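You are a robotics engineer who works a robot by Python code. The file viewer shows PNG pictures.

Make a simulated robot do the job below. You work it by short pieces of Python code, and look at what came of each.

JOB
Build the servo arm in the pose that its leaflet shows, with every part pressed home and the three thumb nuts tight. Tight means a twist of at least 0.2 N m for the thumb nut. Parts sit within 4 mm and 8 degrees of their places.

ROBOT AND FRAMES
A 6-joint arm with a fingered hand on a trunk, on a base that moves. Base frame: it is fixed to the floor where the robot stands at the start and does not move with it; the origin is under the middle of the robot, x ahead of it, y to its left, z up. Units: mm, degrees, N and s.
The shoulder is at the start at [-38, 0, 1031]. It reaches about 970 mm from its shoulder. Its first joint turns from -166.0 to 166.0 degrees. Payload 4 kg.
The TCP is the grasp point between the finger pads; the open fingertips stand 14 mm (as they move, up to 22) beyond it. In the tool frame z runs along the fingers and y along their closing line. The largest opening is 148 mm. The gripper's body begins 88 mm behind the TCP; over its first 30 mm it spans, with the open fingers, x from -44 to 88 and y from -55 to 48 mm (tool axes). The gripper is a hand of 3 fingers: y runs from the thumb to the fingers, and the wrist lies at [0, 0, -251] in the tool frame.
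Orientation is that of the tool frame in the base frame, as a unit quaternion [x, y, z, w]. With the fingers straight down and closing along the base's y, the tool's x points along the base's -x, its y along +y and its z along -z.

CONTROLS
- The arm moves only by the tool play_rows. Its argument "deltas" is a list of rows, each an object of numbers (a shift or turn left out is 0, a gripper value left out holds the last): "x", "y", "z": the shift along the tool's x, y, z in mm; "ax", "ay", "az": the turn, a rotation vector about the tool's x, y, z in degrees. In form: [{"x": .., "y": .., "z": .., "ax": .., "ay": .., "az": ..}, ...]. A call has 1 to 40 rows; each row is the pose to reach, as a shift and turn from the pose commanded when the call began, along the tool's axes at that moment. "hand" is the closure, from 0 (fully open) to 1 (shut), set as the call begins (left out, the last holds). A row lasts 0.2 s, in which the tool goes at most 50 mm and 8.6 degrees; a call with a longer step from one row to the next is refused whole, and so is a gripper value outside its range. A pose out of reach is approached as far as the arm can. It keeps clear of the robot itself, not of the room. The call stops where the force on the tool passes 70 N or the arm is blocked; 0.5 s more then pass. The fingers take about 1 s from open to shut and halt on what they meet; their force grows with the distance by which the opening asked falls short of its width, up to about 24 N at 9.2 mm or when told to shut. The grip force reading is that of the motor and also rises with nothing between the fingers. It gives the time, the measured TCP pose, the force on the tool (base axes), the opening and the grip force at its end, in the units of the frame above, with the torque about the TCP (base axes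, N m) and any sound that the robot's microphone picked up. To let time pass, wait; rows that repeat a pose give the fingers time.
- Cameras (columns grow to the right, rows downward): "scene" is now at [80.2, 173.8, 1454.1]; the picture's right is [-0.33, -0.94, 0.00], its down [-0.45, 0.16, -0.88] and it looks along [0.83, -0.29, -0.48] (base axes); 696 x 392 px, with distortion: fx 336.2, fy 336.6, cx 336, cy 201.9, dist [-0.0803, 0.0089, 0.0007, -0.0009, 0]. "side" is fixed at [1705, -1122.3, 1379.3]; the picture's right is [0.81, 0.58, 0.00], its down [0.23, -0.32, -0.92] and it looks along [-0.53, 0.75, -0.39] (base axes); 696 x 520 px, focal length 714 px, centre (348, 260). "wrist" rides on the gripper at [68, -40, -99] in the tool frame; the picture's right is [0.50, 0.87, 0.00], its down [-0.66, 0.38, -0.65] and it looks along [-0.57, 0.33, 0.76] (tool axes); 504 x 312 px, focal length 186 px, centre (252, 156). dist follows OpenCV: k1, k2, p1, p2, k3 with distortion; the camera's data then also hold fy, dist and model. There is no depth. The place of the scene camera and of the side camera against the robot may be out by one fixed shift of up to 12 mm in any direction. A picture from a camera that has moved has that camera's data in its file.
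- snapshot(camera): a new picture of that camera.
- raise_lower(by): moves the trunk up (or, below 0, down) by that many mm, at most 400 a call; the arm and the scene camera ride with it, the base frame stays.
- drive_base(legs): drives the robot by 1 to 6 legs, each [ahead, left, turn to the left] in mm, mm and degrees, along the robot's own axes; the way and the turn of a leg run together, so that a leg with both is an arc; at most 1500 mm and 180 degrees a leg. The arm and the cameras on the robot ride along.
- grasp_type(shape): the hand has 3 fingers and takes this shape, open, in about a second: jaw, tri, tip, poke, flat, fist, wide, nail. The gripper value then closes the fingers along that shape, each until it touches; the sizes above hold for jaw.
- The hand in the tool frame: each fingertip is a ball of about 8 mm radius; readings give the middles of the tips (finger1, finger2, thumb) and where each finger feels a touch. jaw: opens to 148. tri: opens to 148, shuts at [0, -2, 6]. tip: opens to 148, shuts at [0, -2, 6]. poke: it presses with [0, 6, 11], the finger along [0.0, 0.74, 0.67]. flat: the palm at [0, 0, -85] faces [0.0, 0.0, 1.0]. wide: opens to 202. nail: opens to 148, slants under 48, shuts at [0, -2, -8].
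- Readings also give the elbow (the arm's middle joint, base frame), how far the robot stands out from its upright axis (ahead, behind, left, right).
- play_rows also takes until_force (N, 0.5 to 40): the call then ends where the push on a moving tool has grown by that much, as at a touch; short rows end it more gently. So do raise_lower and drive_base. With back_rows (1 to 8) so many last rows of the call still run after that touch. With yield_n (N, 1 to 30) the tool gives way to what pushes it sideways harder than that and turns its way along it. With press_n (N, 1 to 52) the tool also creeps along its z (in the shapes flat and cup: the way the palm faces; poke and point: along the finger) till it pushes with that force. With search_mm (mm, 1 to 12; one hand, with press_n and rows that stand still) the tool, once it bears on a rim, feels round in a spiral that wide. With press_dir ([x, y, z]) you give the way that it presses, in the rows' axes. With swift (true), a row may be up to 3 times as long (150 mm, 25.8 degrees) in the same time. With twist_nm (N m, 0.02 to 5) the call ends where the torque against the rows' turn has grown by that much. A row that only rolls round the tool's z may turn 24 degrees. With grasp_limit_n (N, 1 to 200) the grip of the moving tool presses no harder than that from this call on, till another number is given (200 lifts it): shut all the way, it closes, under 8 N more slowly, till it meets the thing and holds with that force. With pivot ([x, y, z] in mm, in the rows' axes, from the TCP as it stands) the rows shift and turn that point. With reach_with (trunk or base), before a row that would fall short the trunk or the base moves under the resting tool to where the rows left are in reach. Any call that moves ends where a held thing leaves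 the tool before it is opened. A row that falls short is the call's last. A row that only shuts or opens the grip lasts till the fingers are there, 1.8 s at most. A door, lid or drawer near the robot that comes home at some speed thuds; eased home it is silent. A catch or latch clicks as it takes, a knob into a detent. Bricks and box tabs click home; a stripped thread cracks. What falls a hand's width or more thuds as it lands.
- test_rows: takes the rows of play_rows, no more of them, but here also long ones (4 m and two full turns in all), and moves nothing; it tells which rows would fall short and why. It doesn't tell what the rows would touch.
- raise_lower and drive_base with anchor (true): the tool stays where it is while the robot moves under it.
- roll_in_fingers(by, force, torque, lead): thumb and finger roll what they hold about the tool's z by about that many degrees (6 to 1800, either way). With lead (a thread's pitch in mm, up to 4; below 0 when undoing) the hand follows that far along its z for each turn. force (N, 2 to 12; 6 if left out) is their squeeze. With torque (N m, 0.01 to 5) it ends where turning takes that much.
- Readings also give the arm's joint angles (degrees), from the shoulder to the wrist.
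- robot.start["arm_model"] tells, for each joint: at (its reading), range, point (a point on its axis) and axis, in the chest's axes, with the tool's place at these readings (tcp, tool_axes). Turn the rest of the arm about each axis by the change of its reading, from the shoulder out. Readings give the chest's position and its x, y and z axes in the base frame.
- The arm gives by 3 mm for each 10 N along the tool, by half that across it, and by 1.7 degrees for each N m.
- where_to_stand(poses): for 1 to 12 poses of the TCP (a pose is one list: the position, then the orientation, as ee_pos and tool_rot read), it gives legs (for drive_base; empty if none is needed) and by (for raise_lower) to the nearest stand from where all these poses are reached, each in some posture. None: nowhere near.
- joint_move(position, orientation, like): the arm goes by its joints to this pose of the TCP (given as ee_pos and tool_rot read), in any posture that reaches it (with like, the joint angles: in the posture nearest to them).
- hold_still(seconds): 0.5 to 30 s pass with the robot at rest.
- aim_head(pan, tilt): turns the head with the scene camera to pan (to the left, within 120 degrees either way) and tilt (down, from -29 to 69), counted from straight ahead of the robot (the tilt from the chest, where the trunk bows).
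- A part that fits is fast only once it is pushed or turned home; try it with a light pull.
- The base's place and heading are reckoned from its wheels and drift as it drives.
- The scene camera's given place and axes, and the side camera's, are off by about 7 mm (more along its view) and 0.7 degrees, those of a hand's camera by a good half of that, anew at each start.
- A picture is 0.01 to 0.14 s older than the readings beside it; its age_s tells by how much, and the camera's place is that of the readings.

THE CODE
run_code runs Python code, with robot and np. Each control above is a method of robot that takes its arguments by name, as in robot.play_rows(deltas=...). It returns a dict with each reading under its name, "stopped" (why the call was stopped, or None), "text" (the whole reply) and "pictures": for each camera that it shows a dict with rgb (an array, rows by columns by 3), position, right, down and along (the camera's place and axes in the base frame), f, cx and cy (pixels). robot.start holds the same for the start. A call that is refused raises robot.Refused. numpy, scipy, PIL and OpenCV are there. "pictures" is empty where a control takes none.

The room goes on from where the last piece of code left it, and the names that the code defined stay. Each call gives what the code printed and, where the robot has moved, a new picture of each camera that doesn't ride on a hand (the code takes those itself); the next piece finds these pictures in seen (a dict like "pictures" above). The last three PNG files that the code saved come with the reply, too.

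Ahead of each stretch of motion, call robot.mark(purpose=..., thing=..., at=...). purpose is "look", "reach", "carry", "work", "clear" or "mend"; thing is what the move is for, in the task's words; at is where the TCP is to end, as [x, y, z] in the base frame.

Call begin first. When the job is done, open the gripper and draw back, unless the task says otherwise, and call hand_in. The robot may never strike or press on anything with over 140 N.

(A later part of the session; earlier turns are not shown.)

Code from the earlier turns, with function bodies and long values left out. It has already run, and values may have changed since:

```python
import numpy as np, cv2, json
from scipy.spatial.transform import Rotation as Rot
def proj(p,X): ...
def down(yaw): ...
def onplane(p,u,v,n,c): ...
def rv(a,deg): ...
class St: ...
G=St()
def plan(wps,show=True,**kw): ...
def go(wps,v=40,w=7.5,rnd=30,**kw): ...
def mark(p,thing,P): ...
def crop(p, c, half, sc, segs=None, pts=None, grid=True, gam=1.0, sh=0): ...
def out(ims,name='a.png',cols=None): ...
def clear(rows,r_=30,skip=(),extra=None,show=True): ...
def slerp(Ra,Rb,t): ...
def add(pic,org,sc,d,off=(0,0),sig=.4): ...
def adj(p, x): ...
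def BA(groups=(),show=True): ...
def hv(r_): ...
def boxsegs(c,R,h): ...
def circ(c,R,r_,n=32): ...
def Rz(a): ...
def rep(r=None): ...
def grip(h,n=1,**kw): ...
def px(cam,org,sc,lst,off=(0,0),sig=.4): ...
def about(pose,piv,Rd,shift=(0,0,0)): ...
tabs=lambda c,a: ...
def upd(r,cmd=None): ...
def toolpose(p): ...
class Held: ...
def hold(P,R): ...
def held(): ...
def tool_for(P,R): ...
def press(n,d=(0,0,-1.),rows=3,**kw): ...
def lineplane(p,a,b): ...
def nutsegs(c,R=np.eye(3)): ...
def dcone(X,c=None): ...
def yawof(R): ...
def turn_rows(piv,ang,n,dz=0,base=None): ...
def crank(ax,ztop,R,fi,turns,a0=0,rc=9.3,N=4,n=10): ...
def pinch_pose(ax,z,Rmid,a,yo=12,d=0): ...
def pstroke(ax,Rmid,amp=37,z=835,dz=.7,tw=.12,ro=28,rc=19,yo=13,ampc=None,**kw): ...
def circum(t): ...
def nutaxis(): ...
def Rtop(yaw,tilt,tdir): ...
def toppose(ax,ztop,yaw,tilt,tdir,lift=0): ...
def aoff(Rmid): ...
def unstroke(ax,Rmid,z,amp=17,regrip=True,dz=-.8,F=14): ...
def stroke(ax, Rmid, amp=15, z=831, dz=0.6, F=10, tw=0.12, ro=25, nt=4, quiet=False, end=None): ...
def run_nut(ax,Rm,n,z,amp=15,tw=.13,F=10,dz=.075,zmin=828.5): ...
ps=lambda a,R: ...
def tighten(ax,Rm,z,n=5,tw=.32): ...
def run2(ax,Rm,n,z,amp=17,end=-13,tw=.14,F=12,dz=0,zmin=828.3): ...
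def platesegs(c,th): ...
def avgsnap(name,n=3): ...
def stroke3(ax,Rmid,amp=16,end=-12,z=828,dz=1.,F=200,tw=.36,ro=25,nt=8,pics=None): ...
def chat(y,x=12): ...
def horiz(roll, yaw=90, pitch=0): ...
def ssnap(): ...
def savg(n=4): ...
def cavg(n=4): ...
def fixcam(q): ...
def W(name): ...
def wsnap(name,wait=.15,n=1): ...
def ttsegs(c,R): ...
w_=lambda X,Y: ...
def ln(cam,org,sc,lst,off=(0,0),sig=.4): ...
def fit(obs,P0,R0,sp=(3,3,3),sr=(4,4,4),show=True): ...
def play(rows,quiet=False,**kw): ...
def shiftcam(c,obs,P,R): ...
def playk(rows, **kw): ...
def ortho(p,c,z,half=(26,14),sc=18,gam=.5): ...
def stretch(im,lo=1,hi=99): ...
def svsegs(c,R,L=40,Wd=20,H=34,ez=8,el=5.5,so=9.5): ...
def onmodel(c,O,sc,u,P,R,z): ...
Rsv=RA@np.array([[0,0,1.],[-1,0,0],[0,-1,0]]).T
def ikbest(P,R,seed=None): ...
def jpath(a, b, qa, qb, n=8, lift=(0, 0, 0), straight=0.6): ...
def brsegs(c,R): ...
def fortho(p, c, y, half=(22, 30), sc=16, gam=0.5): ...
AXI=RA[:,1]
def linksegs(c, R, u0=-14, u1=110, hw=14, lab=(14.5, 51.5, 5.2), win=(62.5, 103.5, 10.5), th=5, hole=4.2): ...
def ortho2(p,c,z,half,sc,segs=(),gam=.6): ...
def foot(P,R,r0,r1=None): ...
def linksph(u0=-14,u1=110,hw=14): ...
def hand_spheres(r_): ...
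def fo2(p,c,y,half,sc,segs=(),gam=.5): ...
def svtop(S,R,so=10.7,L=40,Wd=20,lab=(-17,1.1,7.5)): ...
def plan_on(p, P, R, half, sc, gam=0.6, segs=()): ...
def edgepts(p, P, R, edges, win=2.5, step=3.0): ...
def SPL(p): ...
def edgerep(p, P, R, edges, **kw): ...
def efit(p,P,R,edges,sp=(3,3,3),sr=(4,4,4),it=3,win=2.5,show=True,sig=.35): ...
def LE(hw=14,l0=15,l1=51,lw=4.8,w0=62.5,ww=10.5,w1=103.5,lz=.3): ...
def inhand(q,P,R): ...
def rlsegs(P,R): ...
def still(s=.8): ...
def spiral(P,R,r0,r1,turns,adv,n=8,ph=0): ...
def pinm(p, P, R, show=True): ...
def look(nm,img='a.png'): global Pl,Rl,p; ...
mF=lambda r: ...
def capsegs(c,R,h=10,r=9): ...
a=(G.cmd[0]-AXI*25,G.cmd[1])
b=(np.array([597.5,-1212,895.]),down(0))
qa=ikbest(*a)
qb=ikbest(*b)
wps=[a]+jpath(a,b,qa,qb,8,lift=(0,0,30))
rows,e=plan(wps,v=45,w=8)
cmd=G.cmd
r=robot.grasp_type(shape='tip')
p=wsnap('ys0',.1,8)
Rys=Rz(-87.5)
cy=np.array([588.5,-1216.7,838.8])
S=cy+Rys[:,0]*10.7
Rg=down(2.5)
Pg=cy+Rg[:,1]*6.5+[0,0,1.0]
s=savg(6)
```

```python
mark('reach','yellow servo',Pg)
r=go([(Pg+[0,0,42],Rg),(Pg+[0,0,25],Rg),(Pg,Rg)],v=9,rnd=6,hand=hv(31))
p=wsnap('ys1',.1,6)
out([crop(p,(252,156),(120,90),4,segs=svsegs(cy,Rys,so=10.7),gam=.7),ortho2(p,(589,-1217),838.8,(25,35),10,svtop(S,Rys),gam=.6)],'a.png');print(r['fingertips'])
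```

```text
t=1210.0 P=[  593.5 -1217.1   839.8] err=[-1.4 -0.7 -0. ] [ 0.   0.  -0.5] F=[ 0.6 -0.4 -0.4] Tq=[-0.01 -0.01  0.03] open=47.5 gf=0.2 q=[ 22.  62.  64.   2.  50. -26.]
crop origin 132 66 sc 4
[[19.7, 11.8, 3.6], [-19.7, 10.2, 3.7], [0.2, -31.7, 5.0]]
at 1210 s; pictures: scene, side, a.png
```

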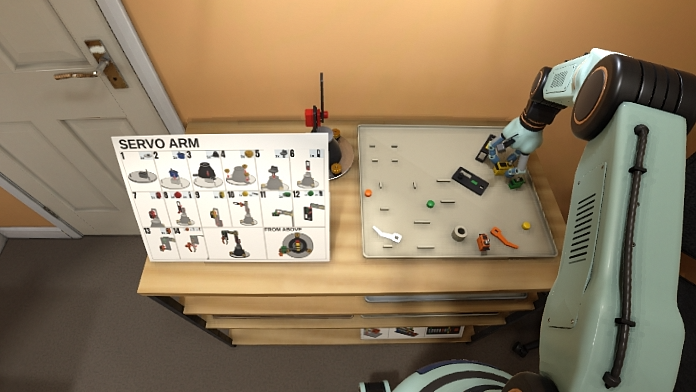

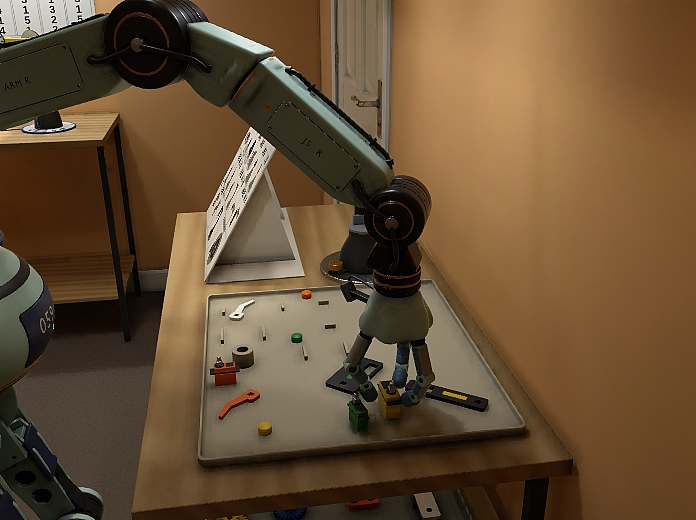

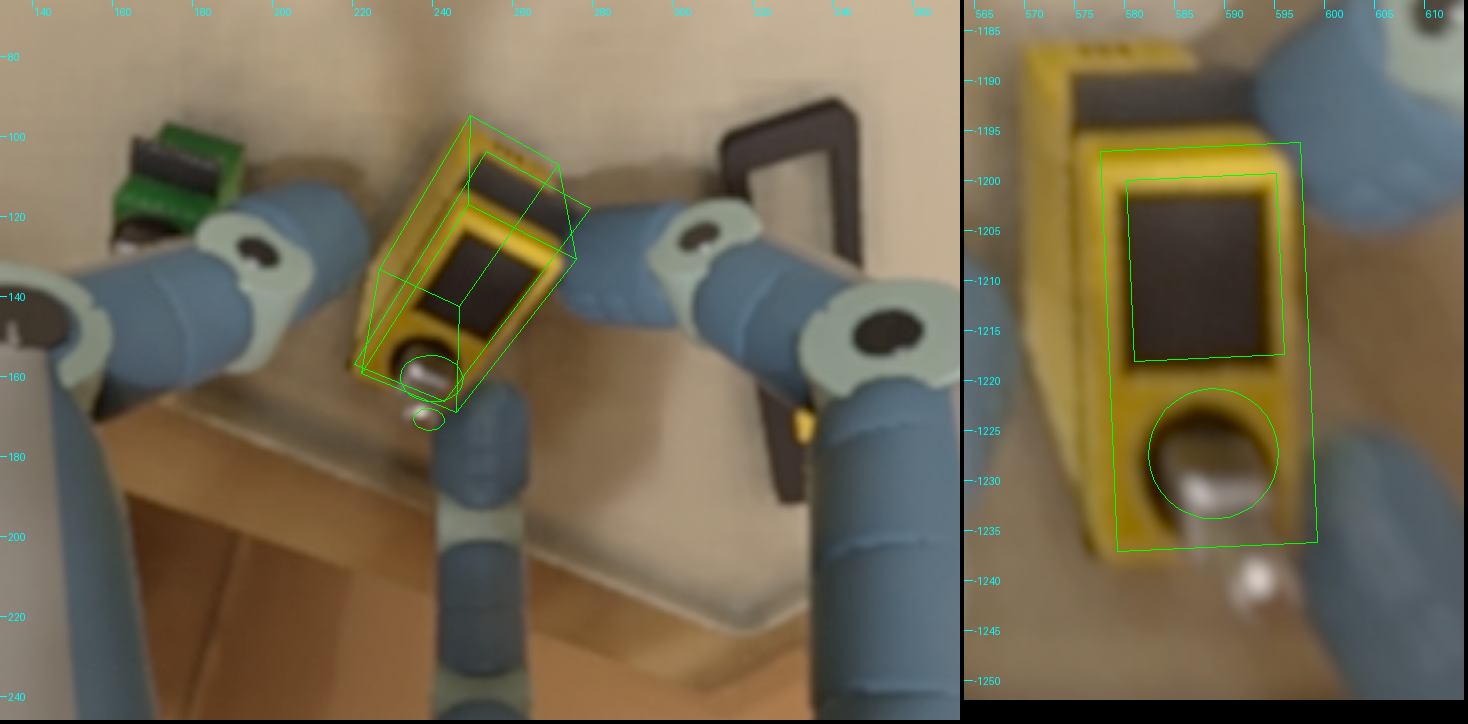

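```python
print(r['text'])
T_=np.array(r['fingertips'])
def ball(p,c,r_=8):
    d=c-p['position'];d/=np.linalg.norm(d);a=np.cross(d,[0.3,0.2,1]);a/=np.linalg.norm(a);return circ(c,np.array([a,np.cross(d,a),d]).T,r_)
sg=[ball(p,p['P']+p['R']@t) for t in T_]+[(ball(p,p['P']+p['R']@[31*np.cos(np.radians(a)),31*np.sin(np.radians(a)),6]),(255,0,0)) for a in (30,150,-90)]
out([crop(p,(252,156),(120,90),5,segs=sg,gam=.7)],'a.png')
```

```text
time_s: 1210.0
ee_pos: [1282.6, -434.2, 839.8]
tool_rot: [0.364, 0.932, 0.0, 0.0]
wrist_force: [0.7, 0.2, -0.4]
torque: [0.0, -0.01, 0.03]
opening: 47.5
grip_force: 0.2
shape: tip
fingertips: [[19.7, 11.8, 3.6], [-19.7, 10.2, 3.7], [0.2, -31.7, 5.0]]
joint angles: [22.1, 61.9, 0.0, 63.6, 2.0, 50.3, -26.1]
elbow: [1012.1, -540.4, 1281.1]
joints allow a turn about the tool's z of: [190.0, -140.0]
trunk travel left (down, up): [-311.0, 6.0]
robot x, y, heading: [687.9, -673.1, 44.7]
stands out: [648.0, 260.0, 335.0, 307.0]
chest position: [661.7, -698.3, 1165.9]
chest axes: [[0.71, 0.6997, -0.0794], [-0.7019, 0.7122, 0.0], [0.0566, 0.0557, 0.9968]]
head pan, tilt: [-0.1, 58.0]
stops so far: 2
crop origin 132 66 sc 5
at 1210 s; pictures: a.png
```

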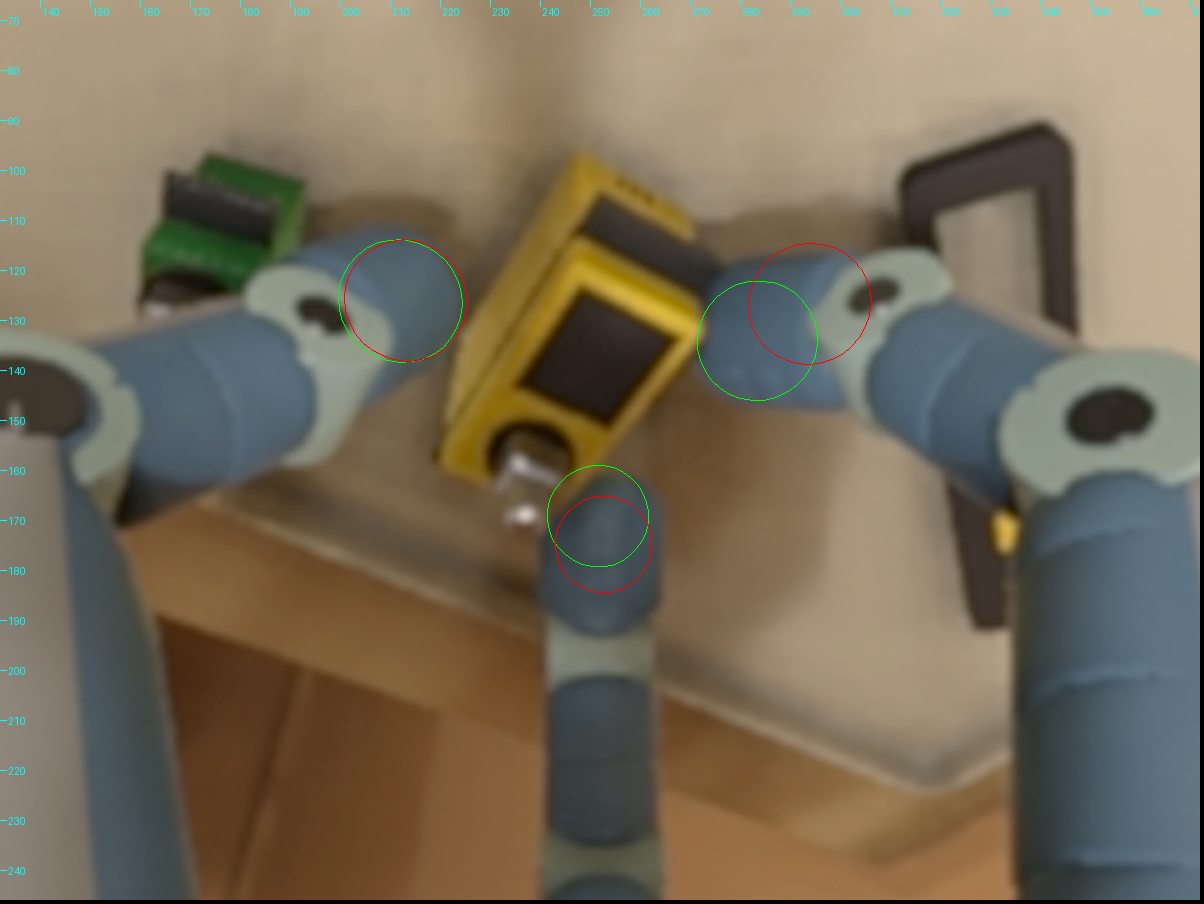

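```python
r=grip(1.0,1,grasp_limit_n=13)
p=wsnap('ys2',.1,6)
sg=[ball(p,p['P']+p['R']@t) for t in np.array(r['fingertips'])]
out([crop(p,(252,146),(70,60),7,segs=sg+svsegs(cy+[-1.2,-1,0],Rys,so=10.7),gam=.7),ortho2(p,(589,-1217),838.8,(25,35),10,svtop(S,Rys),gam=.6)],'a.png')
```

```text
t=1211.4 P=[  593.3 -1217.2   839.8] err=[-0.9 -0.4  0. ] [-0.   0.1 -0.2] F=[ 0.4 -0.4 -0.1] Tq=[-0.01  0.02  0.04] open=23.8 gf=13.3 q=[ 22.  62.  64.   2.  50. -26.] | mean force: [-0.12, -0.04, 0.09] | touch: [[14.4, 2.1, 6.2], [-12.3, 1.9, 6.4], [0.1, -17.5, 5.9]]
  tips [[14.3, 9.5, 6.8], [-13.0, 9.1, 6.0], [-0.1, -25.1, 6.6]]
crop origin 182 86 sc 7
at 1211 s; pictures: scene, side, a.png
```

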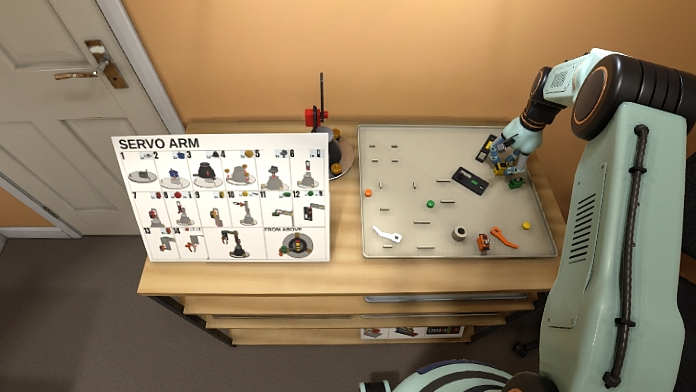

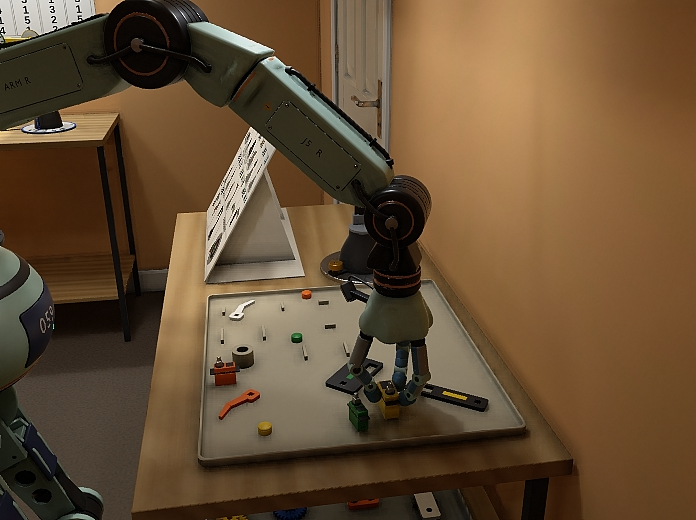

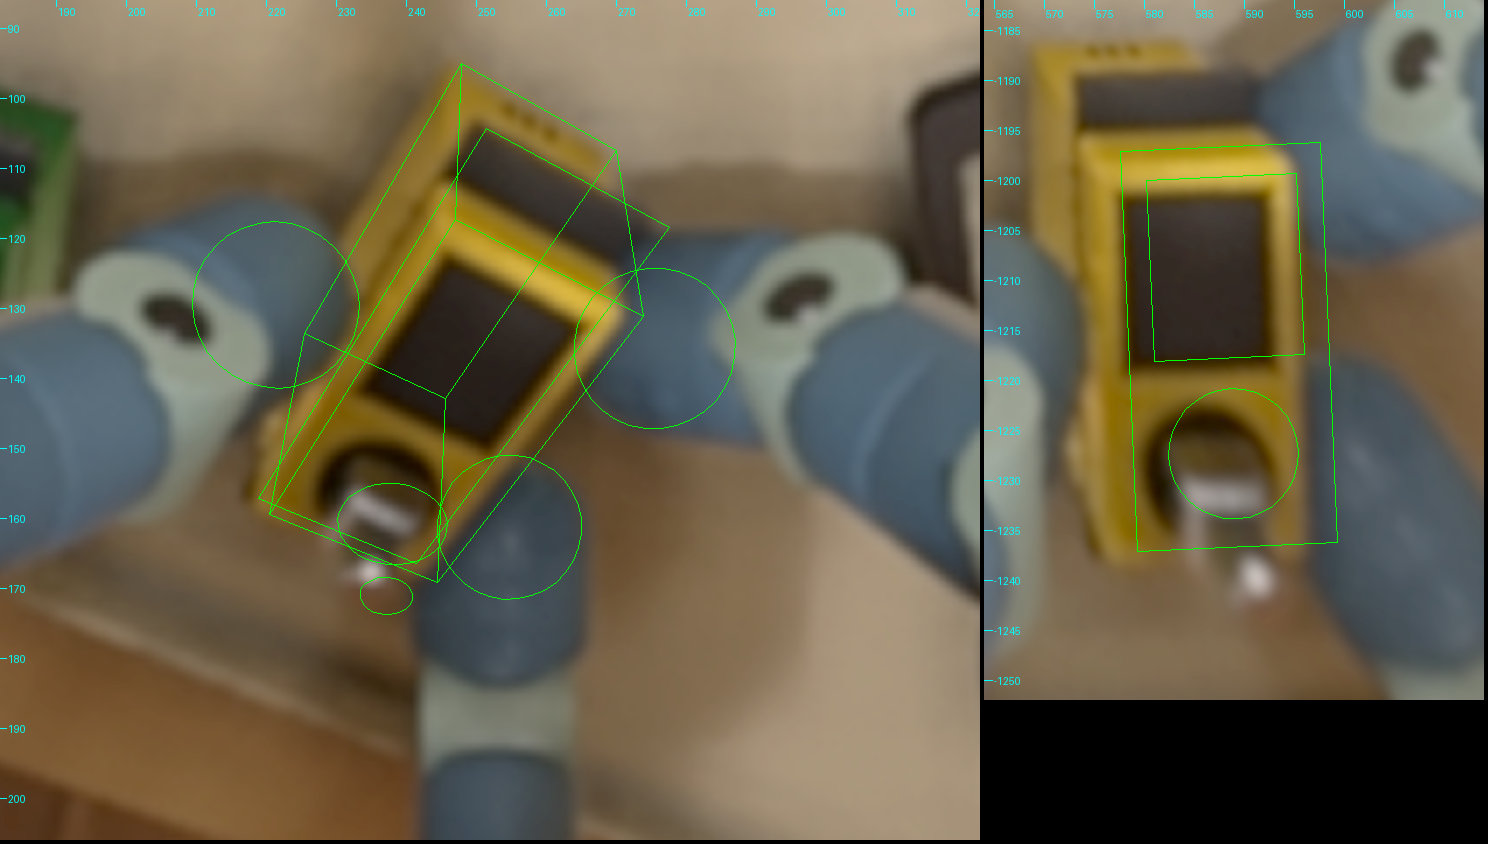

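```python
def SE(L=40,Wd=20,H=34,lab=(-16.3,1.0,7.4),end=-1,side=-1):
    a,b,h=lab;e=end*L/2;s_=side*Wd/2
    return [((a+2,h,.3),(b-2,h,.3),'lab+'),((a+2,-h,.3),(b-2,-h,.3),'lab-'),((a,-h+2,.3),(a,h-2,.3),'lab0'),((b,-h+2,.3),(b,h-2,.3),'lab1'),
            ((e,-Wd/2+2,-H),(e,Wd/2-2,-H),'botend'),((e-end*2,s_,-H),(e-end*16,s_,-H),'botside'),((e,-s_,-H+2),(e,-s_,-H+10),'vert')]
EY=SE()
c0=np.array([585.6,-1217.6,838.8]);R0_=Rz(-88.5)
Ps,Rs=efit(p,c0,R0_,EY,sp=(2,2,.5),sr=(1,1,3));edgerep(p,Ps,Rs,EY)
hold(Ps,Rs);print(G.hP.round(2),G.hR.round(3))
out([crop(p,(252,136),(50,50),9,segs=[np.array([Ps+Rs@a,Ps+Rs@b]) for a,b,_ in EY],gam=.7)],'a.png')
Rw=rv([1,0,0],1.5)@rv([0,1,0],-1.6)@Rz(1.5)@Rsv;Wc=np.array([651.5,-733.5,1041.4])
Tpre=tool_for(Wc+Rw[:,2]*(34+16),Rw);print(Tpre[0],ikbest(*Tpre).round())
a=(G.cmd[0]+[0,0,70],G.cmd[1]);b=(Tpre[0]-AXI*50,Tpre[1])
qa=ikbest(*a);qb=ikbest(*b)
wps=[(G.cmd[0]+[0,0,25],G.cmd[1]),a]+jpath(a,b,qa,qb,10,lift=(0,0,10))+[Tpre]
def svsph(L=40,Wd=20,H=34): return np.array([list(G.hP+G.hR@[u,0,z])+[Wd/2+2] for u in (-L/2+8,0,L/2-8) for z in (-H+10,-10)])
rows,e=plan(wps,v=40,w=8,rnd=20);clear(rows,22,extra=svsph(),skip=('ysv',))
```

```text
efit P [  583.47 -1214.42   844.4 ] d [-2.13  3.18  5.6  -3.82 -2.19 -0.38] +- [0.21 0.31 0.55 0.34 0.28 0.65] rms 0.36 40
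lab+ 7.47(0.05,7) | lab- -7.53(0.03,7) | lab0 -16.46(0.10,6) | lab1 1.15(0.10,6) | botend -20.42(0.32,4) | botside -10.00(0.38,5) | vert -18.15(1.59,2)
[ 3.08 -9.77 -4.58] [[-1.   -0.01  0.07]
 [-0.02  1.   -0.04]
 [-0.07 -0.04 -1.  ]]
crop origin 202 86 sc 9
[ 643.69 -778.77 1042.6 ] [  5.  66.   0.  61.  85.  93. 135.]
n 29 maxerr 0.01 qmin [  5.  55.  57.   2.  52. -27.] qmax [ 22.  67.  65.  85.  97. 136.] end [  5.  66.  61.  85.  93. 135.] maxstep [3. 4. 2. 4. 3. 7.]
n 29 maxerr 0.01 qmin [  5.  55.  57.   2.  52. -27.] qmax [ 22.  67.  65.  85.  97. 136.] end [  5.  66.  61.  85.  93. 135.] maxstep [3. 4. 2. 4. 3. 7.]
{'table': (27.4, 0, 39), 'br': (44.8, 28, 39), 'gsv': (7.8, 0, 43), 'rl': (15.1, 28, 39)}
at 1211 s; pictures: a.png
```

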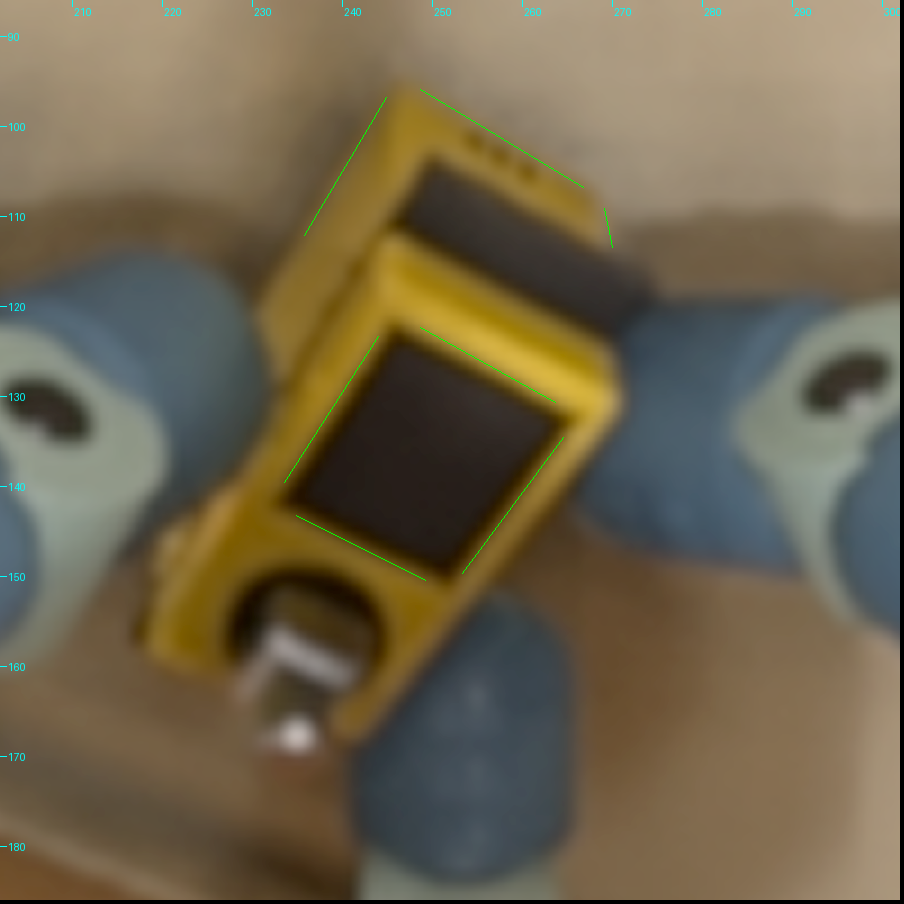

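```python
EY=SE(lab=(-16.7,1.5,7.9))
Ps,Rs=efit(p,c0,R0_,EY[:4],sp=(2,2,.02),sr=(.05,.05,3));edgerep(p,Ps,Rs,EY)
EY=SE(lab=(-16.8,1.6,8.0))
Ps,Rs=efit(p,c0,R0_,EY[:4],sp=(2,2,.02),sr=(.05,.05,3));edgerep(p,Ps,Rs,EY)
hold(Ps,Rs);print(G.hP.round(2),G.hR.round(3))
out([crop(p,(252,136),(50,50),9,segs=[np.array([Ps+Rs@a,Ps+Rs@b]) for a,b,_ in EY]+[(x,(255,0,255)) for x in svtop(Ps+Rs[:,0]*10.7,Rs)[::2]],gam=1)],'a.png')
```

```text
efit P [  585.38 -1217.31   838.8 ] d [-0.22  0.29  0.   -0.01 -0.    0.27] +- [0.13 0.18 0.02 0.05 0.05 0.76] rms 0.42 26
lab+ 7.97(0.03,7) | lab- -7.97(0.02,7) | lab0 -16.98(0.05,6) | lab1 2.09(0.08,6) | botend -19.09(0.26,6) | botside -9.68(0.35,5) | vert -17.73(2.02,2)
efit P [  585.39 -1217.3    838.8 ] d [-0.21  0.3   0.   -0.01  0.    0.28] +- [0.11 0.13 0.02 0.05 0.05 0.7 ] rms 0.34 27
lab+ 7.93(0.04,7) | lab- -8.00(0.03,7) | lab0 -16.94(0.05,7) | lab1 2.11(0.08,6) | botend -19.09(0.26,6) | botside -9.68(0.35,5) | vert -17.70(2.05,2)
[ 0.14 -7.94  1.01] [[-1. -0. -0.]
 [-0.  1. -0.]
 [ 0. -0. -1.]]
crop origin 202 86 sc 9
at 1211 s; pictures: a.png
```

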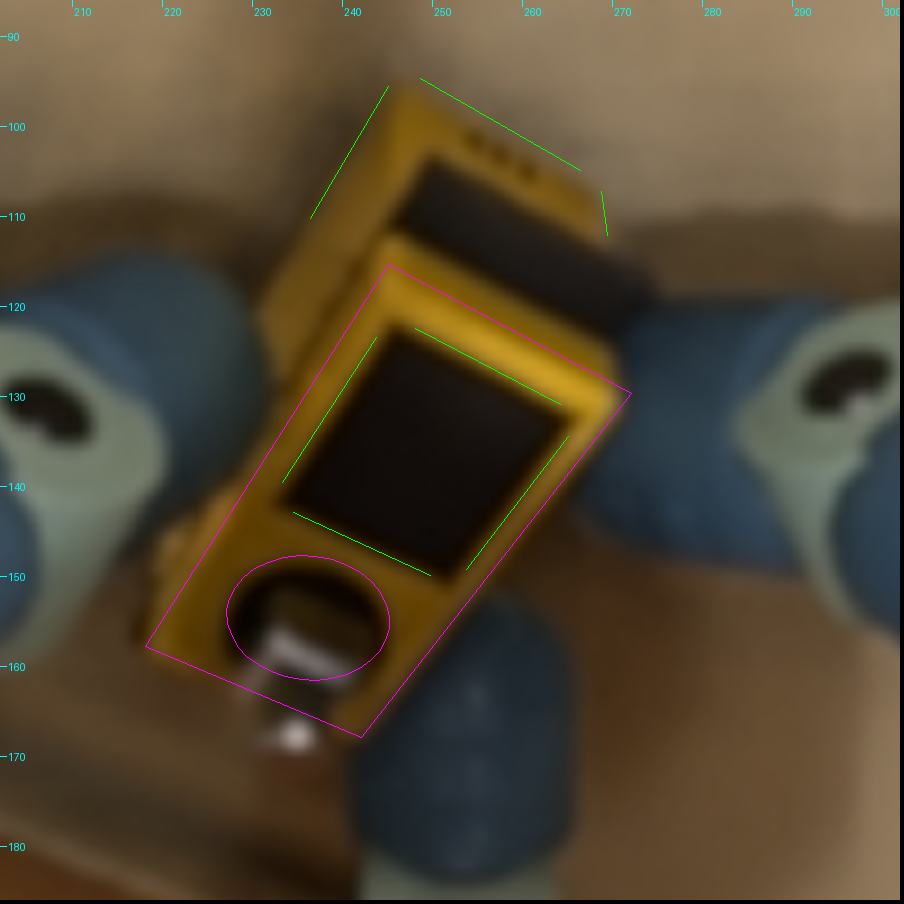

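```python
EY=SE(lab=(-17,2.1,8.0))
Tpre=tool_for(Wc+Rw[:,2]*(34+15),Rw)
a=(G.cmd[0]+[0,0,70],G.cmd[1]);b=(Tpre[0]-AXI*50,Tpre[1])
qa=ikbest(*a);qb=ikbest(*b)
wps=[(G.cmd[0]+[0,0,25],G.cmd[1]),a]+jpath(a,b,qa,qb,10,lift=(0,0,10))+[Tpre]
rows,e=plan(wps,False,v=35,w=8,rnd=20);clear(rows,22,extra=svsph(),skip=('ysv',))
mark('carry','yellow servo',tool_for(Wc+Rw[:,2]*10.4,Rw)[0])
r=go(wps,v=35,w=8,rnd=20)
p=wsnap('ys3',.2,10);c=cavg(6)
Ps,Rs=held();Pl=Wc-Rw[:,0]*83
out([crop(p,(252,120),(110,100),5,segs=svsegs(Ps,Rs,so=10.7)+[(x[0] if isinstance(x,tuple) else x,(255,0,255)) for x in rlsegs(Pl,Rw)],gam=.6),crop(c,(330,85),(30,30),10,gam=.7)],'a.png')
```

```text
n 30 maxerr 0.01 qmin [  5.  55.  52.   2.  52. -27.] qmax [ 22.  72.  65.  86. 101. 139.] end [  5.  70.  55.  86.  98. 138.] maxstep [3. 3. 2. 4. 3. 7.]
{'table': (19.5, 0, 43), 'br': (44.5, 29, 39), 'gsv': (7.9, 0, 31), 'rl': (14.1, 29, 39)}
t=1217.9 P=[ 643.6 -781.6 1036.8] err=[-2.1  2.2 -3.2] [-0.3  0.   0.1] F=[-0.8  0.5 -0.5] Tq=[ 0.01 -0.01 -0.03] open=23.1 gf=12.8 q=[  5.  70.  55.  86.  97. 138.] | touch: [[5.5, 3.2, 5.2], [-5.1, 3.4, 4.9], [-0.7, -19.2, 5.5]]
crop origin 142 20 sc 5
crop origin 300 55 sc 10
at 1218 s; pictures: scene, side, a.png
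```

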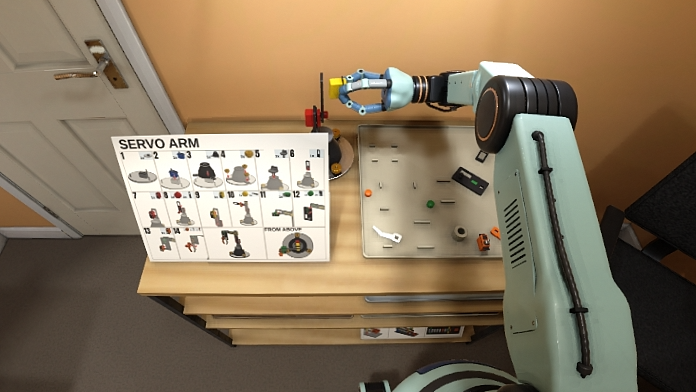

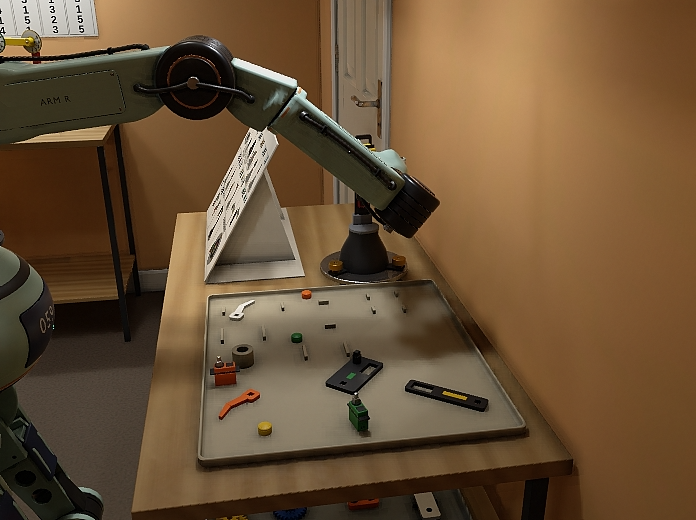

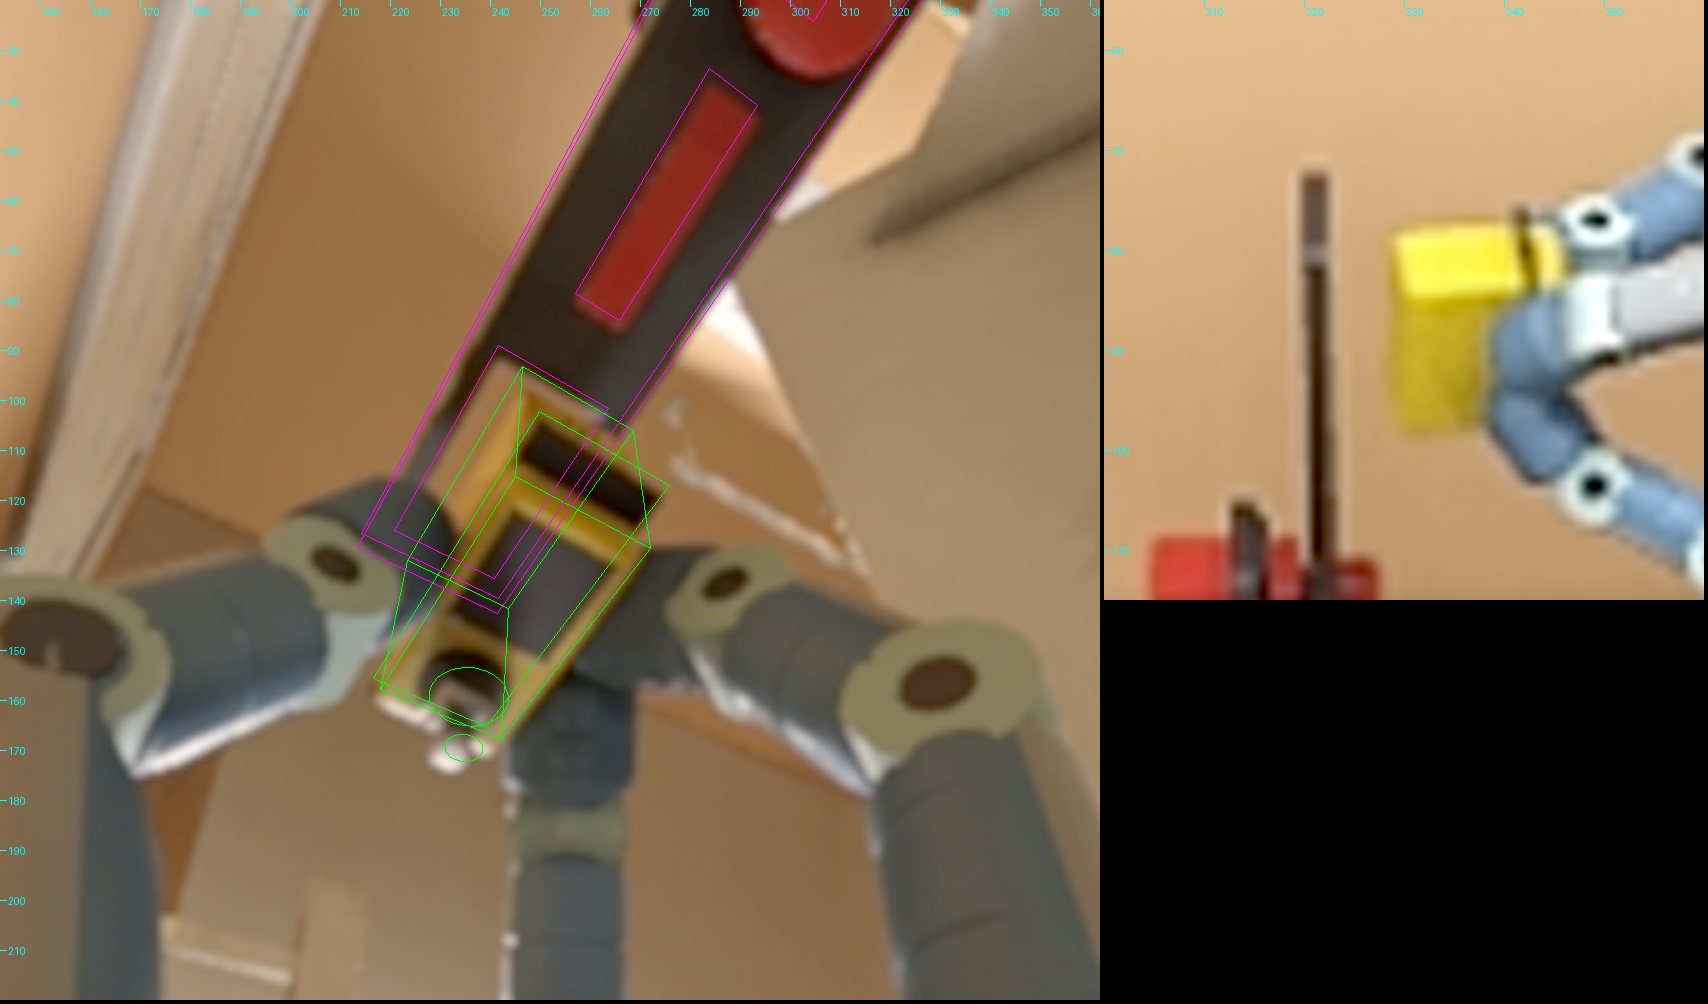

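```python
print(r['fingertips'])
E3=[((17,4.12,.65),(48,4.12,.65),'lab+'),((17,-4.12,.65),(48,-4.12,.65),'lab-'),((15.6,-3,.65),(15.6,3,.65),'lab0'),((49.8,-3,.65),(49.8,3,.65),'lab1'),
    ((10,15,0),(55,15,0),'far'),((10,-15,-5),(70,-15,-5),'nearb'),((63,-9,0),(63,-3,0),'w0'),((66,-10.5,0),(84,-10.5,0),'w-')]
Pl,Rl=efit(p,Wc-Rw[:,0]*83+[0,0,2.5],Rw,E3,sp=(3,1.5,3),sr=(1.2,2,1.5),win=3);edgerep(p,Pl,Rl,E3)
print('link',np.degrees(Rot.from_matrix(Rl@Rsv.T).as_rotvec()).round(2),'window',(Pl+Rl[:,0]*83).round(1))
EYb=EY[:4]+[((-19.1,-8,-34),(-19.1,8,-34),'botend'),((-17,-9.7,-34),(-2,-9.7,-34),'botside'),((-20,10,-32),(-20,10,-22),'vert')]
Ps,Rs=efit(p,*held(),EYb[:6],sp=(2,1,2),sr=(3,3,3));edgerep(p,Ps,Rs,EYb);print('in hand',(G.R.T@(Ps-G.P)).round(2),np.degrees(Rot.from_matrix(Rs@held()[1].T).as_rotvec()).round(1))
print('servo',np.degrees(Rot.from_matrix(Rs@Rsv.T).as_rotvec()).round(2),'bottom in link frame',(Rl.T@(Ps-Rs[:,2]*34-Pl)).round(2))
es=lambda E_,P_,R_,col=(0,255,0):[(np.array([P_+R_@a,P_+R_@b]),col) for a,b,_ in E_]
out([crop(p,(255,105),(55,75),7,segs=es(E3,Pl,Rl,(255,0,255))+es(EYb,Ps,Rs),gam=.7),crop(p,(255,105),(55,75),7,gam=.7)],'a.png')
```

```text
[[6.0, 7.7, 3.2], [-5.7, 7.2, 2.3], [0.1, -24.1, 6.0]]
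efit P [ 652.57 -730.19  960.03] d [-1.25  1.14 -0.93 -1.61 -0.35 -0.89] +- [0.22 0.82 0.12 1.09 0.29 0.74] rms 0.24 96
lab+ 4.04(0.04,16) | lab- -3.97(0.12,16) | lab0 15.60(0.06,3) | lab1 49.96(0.17,3) | far 15.04(0.11,22) | nearb -15.03(0.20,28) | w0 64.81(0.12,3) | w- -10.50(0.04,7)
link [-0.14 -1.96  0.62] window [ 649.7 -730.  1043. ]
efit P [ 652.29 -781.91 1036.64] d [ 0.84 -1.7  -0.3  -1.1  -0.67  3.7 ] +- [0.22 0.53 0.3  0.33 0.63 0.26] rms 0.25 38
lab+ 9.45(0.87,7) | lab- -7.94(0.02,7) | lab0 -17.07(0.07,7) | lab1 2.31(0.10,6) | botend -19.02(0.79,6) | botside -9.66(0.47,6) | vert -19.24(0.00,1)
in hand [ 0.43 -8.71 -0.72] [-1.1 -0.7  3.7]
servo [ 0.13 -2.22  5.27] bottom in link frame [76.66  1.79 18.06]
crop origin 200 30 sc 7
crop origin 200 30 sc 7
at 1218 s; pictures: a.png
```

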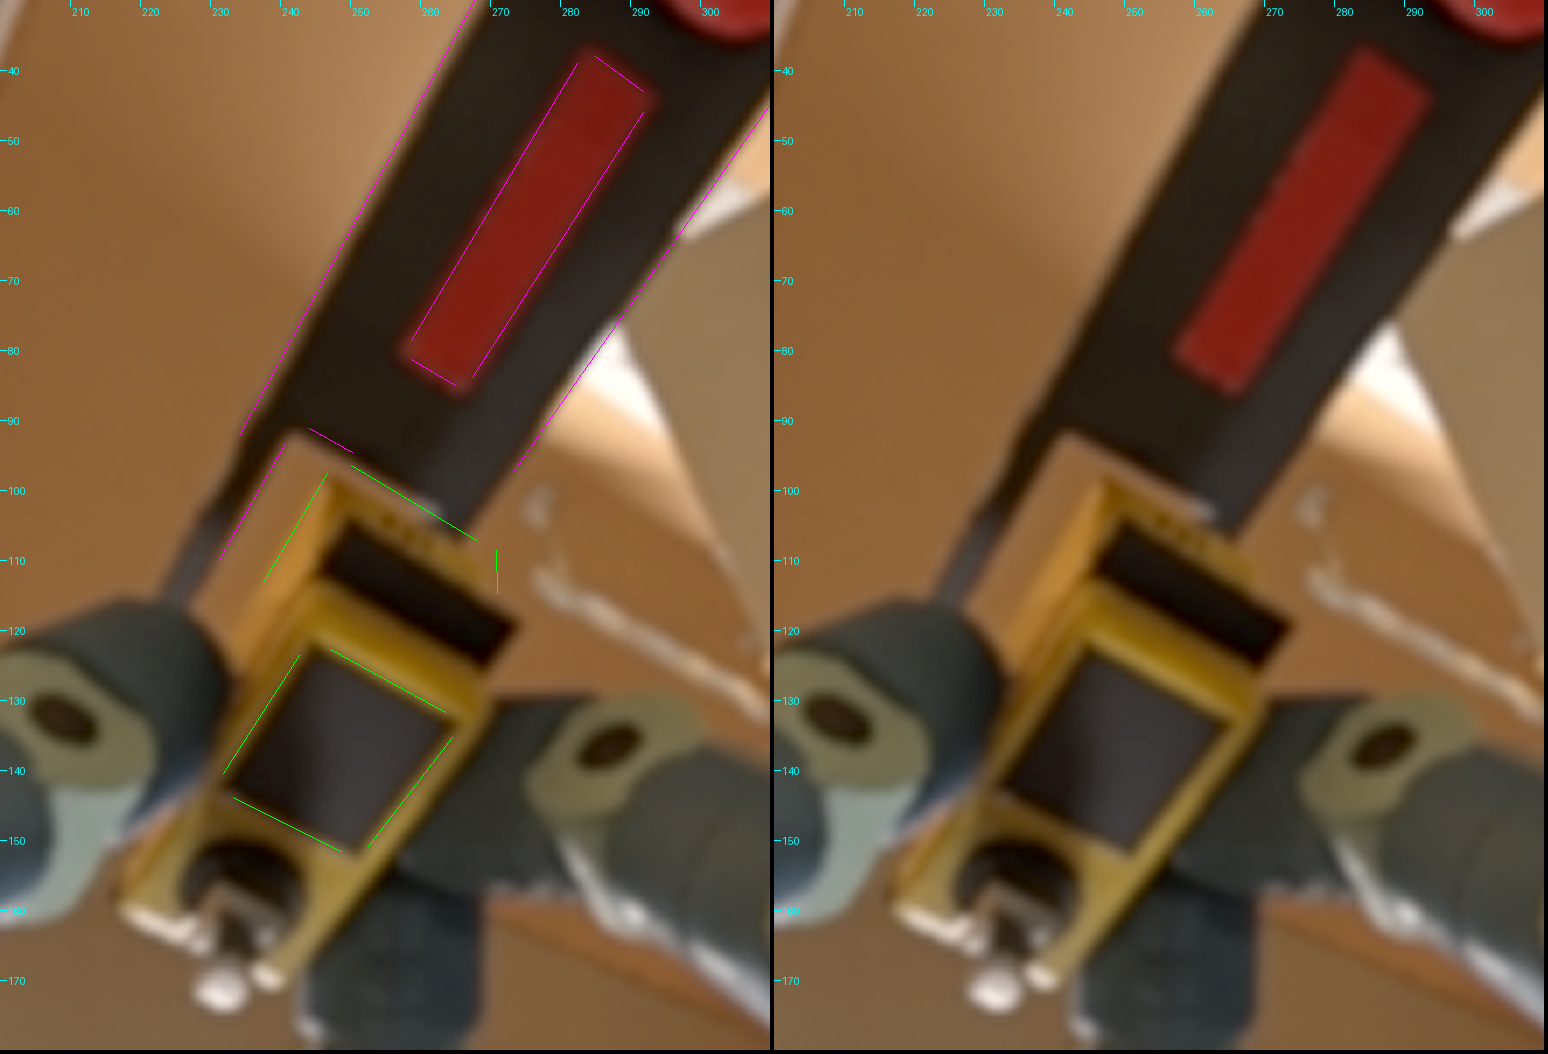

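```python
p2=W('ys2');P2,R2=efit(p2,c0,R0_,EY[:4],sp=(2,2,.02),sr=(.05,.05,3),show=False)
EE=[((-26,-6,-10.4),(-26,7,-10.4),'earout'),((-20,-6,-8),(-20,6,-8),'earin'),((-25,-9.5,-10.4),(-22,-9.5,-10.4),'ear-'),((-25,9.5,-8),(-22,9.5,-8),'ear+')]
edgerep(p2,P2,R2,EE)
edgerep(p,Ps,Rs,EE)
def warp(p,P,R,z,half=(16,32),sc=12,gam=.7,segs=()): return plan_on(p,P+R[:,2]*z,R,half,sc,gam,segs)
out([warp(p2,P2,R2,0),warp(p,Ps,Rs,0),warp(p2,P2,R2,-34),warp(p,Ps,Rs,-34)],'a.png')
```

```text
earout -24.42(0.06,6) | ear- -9.57(0.07,2) | ear+ 10.59(0.00,1)
earout -26.40(0.23,3) | ear- -10.96(0.00,1) | ear+ 9.88(0.11,2)
at 1218 s; pictures: a.png
```

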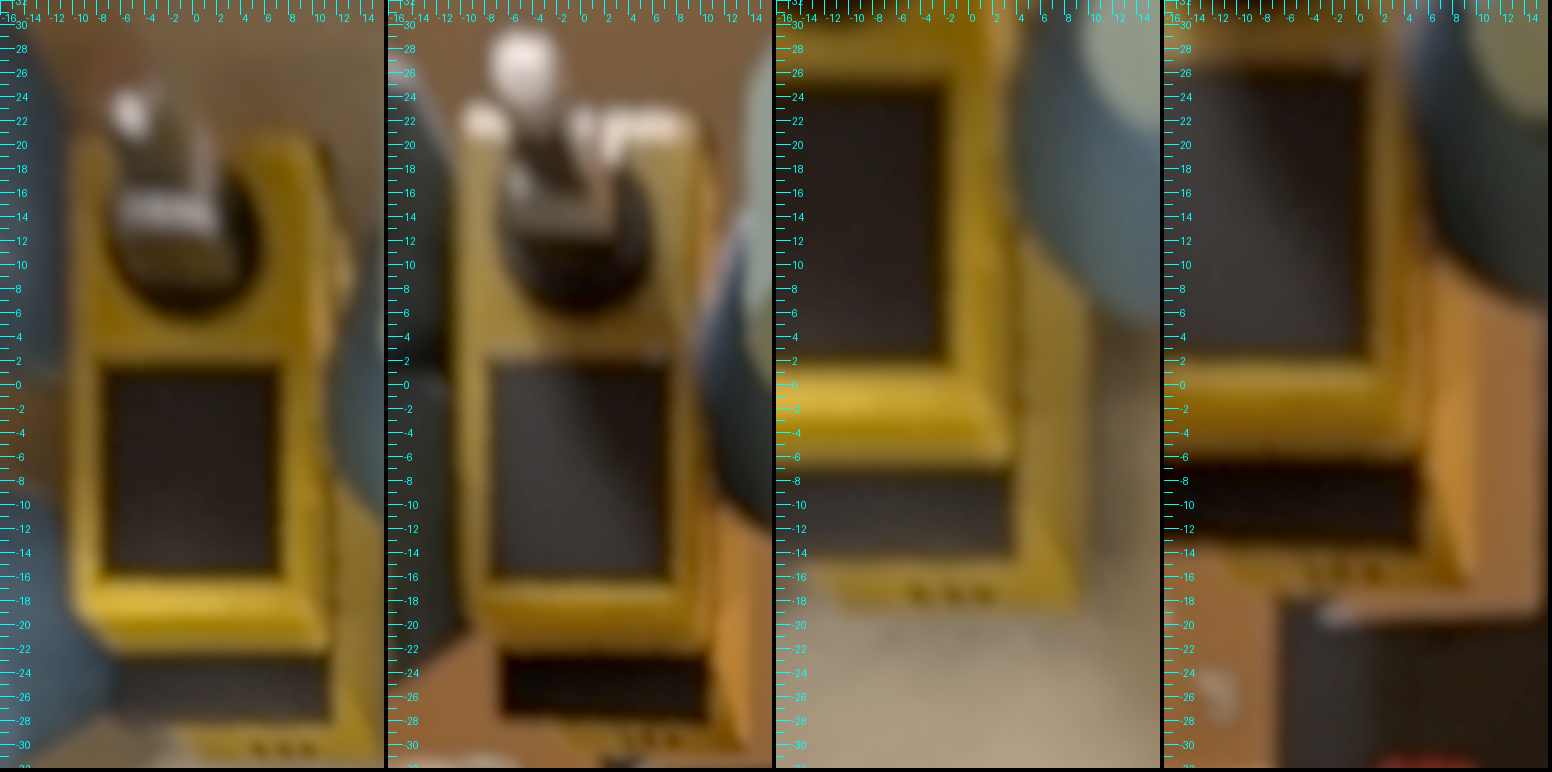

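```python
def frompl(p,P,R,z,X,Y):
    # plan_on coordinates (right, up) on the plane z -> pixel
    return proj(p,P+R@[Y,-X,z])[0]
dots=[]
for X in (-4.1,-1.0,2.0):
    u=frompl(p2,P2,R2,-34,X,-17.6);q=onplane(p2,*u,R2[:,0],R2[:,0]@P2-20);dots.append(R2.T@(q-P2))
print(np.round(dots,2))
def eobs(p,P,R,edges,sig=.35,win=1.5): return [(p,(np.array(edges[k][0],float),np.array(edges[k][1],float)),u[0],u[1],sig) for k,u,g in edgepts(p,P,R,edges,win=win)]
ob=[(p,d,*frompl(p,Ps,Rs,-34,X,-15.6),.2) for d,X in zip(dots,(-4.0,-1.0,2.0))]+eobs(p,Ps,Rs,EY[1:4])
Ps2,Rs2=fit(ob,Ps,Rs,sp=(2,1,2),sr=(5,5,5))
print('in hand',(G.R.T@(Ps2-G.P)).round(2),'servo',np.degrees(Rot.from_matrix(Rs2@Rsv.T).as_rotvec()).round(2),'bottom in link frame',(Rl.T@(Ps2-Rs2[:,2]*34-Pl)).round(2))
edgerep(p,Ps2,Rs2,EY+[((-24.4,-6,-10.4),(-24.4,7,-10.4),'earout')]+EE[2:])
out([warp(p2,P2,R2,0),warp(p,Ps2,Rs2,0),warp(p2,P2,R2,-34),warp(p,Ps2,Rs2,-34)],'a.png')
out([crop(c,(333,86),(20,18),20,gam=1,segs=svsegs(Ps2,Rs2)[:2])],'b.png')
```

```text
[[-20.     2.3  -27.68]
 [-20.    -0.66 -27.68]
 [-20.    -3.52 -27.68]]
fit P [ 651.8 -780.8 1037.7] d [-0.5  1.1  1.1  3.3  0.7  0.8] +- [0.2 0.5 0.3 0.3 0.8 0.4] res [0.  0.  0.1 0.1 0.  0.1 0.  0.  0.  0.  0.1 0.  0.  0.  0.  0.1 0.1 0.2 0.1 0.  0.  0.2 0.2]
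in hand [-0.62 -8.29  0.46] servo [ 3.49 -1.65  6.06] bottom in link frame [79.75  2.65 17.02]
lab+ 9.67(0.81,7) | lab- -8.00(0.04,7) | lab0 -16.93(0.03,7) | lab1 2.02(0.10,6) | botend -21.09(0.83,6) | botside -10.24(0.66,5) | vert -18.02(1.19,2) | earout -24.75(0.10,7) | ear- -11.06(0.00,1) | ear+ 10.13(0.07,2)
crop origin 313 68 sc 20
at 1218 s; pictures: a.png, b.png
```

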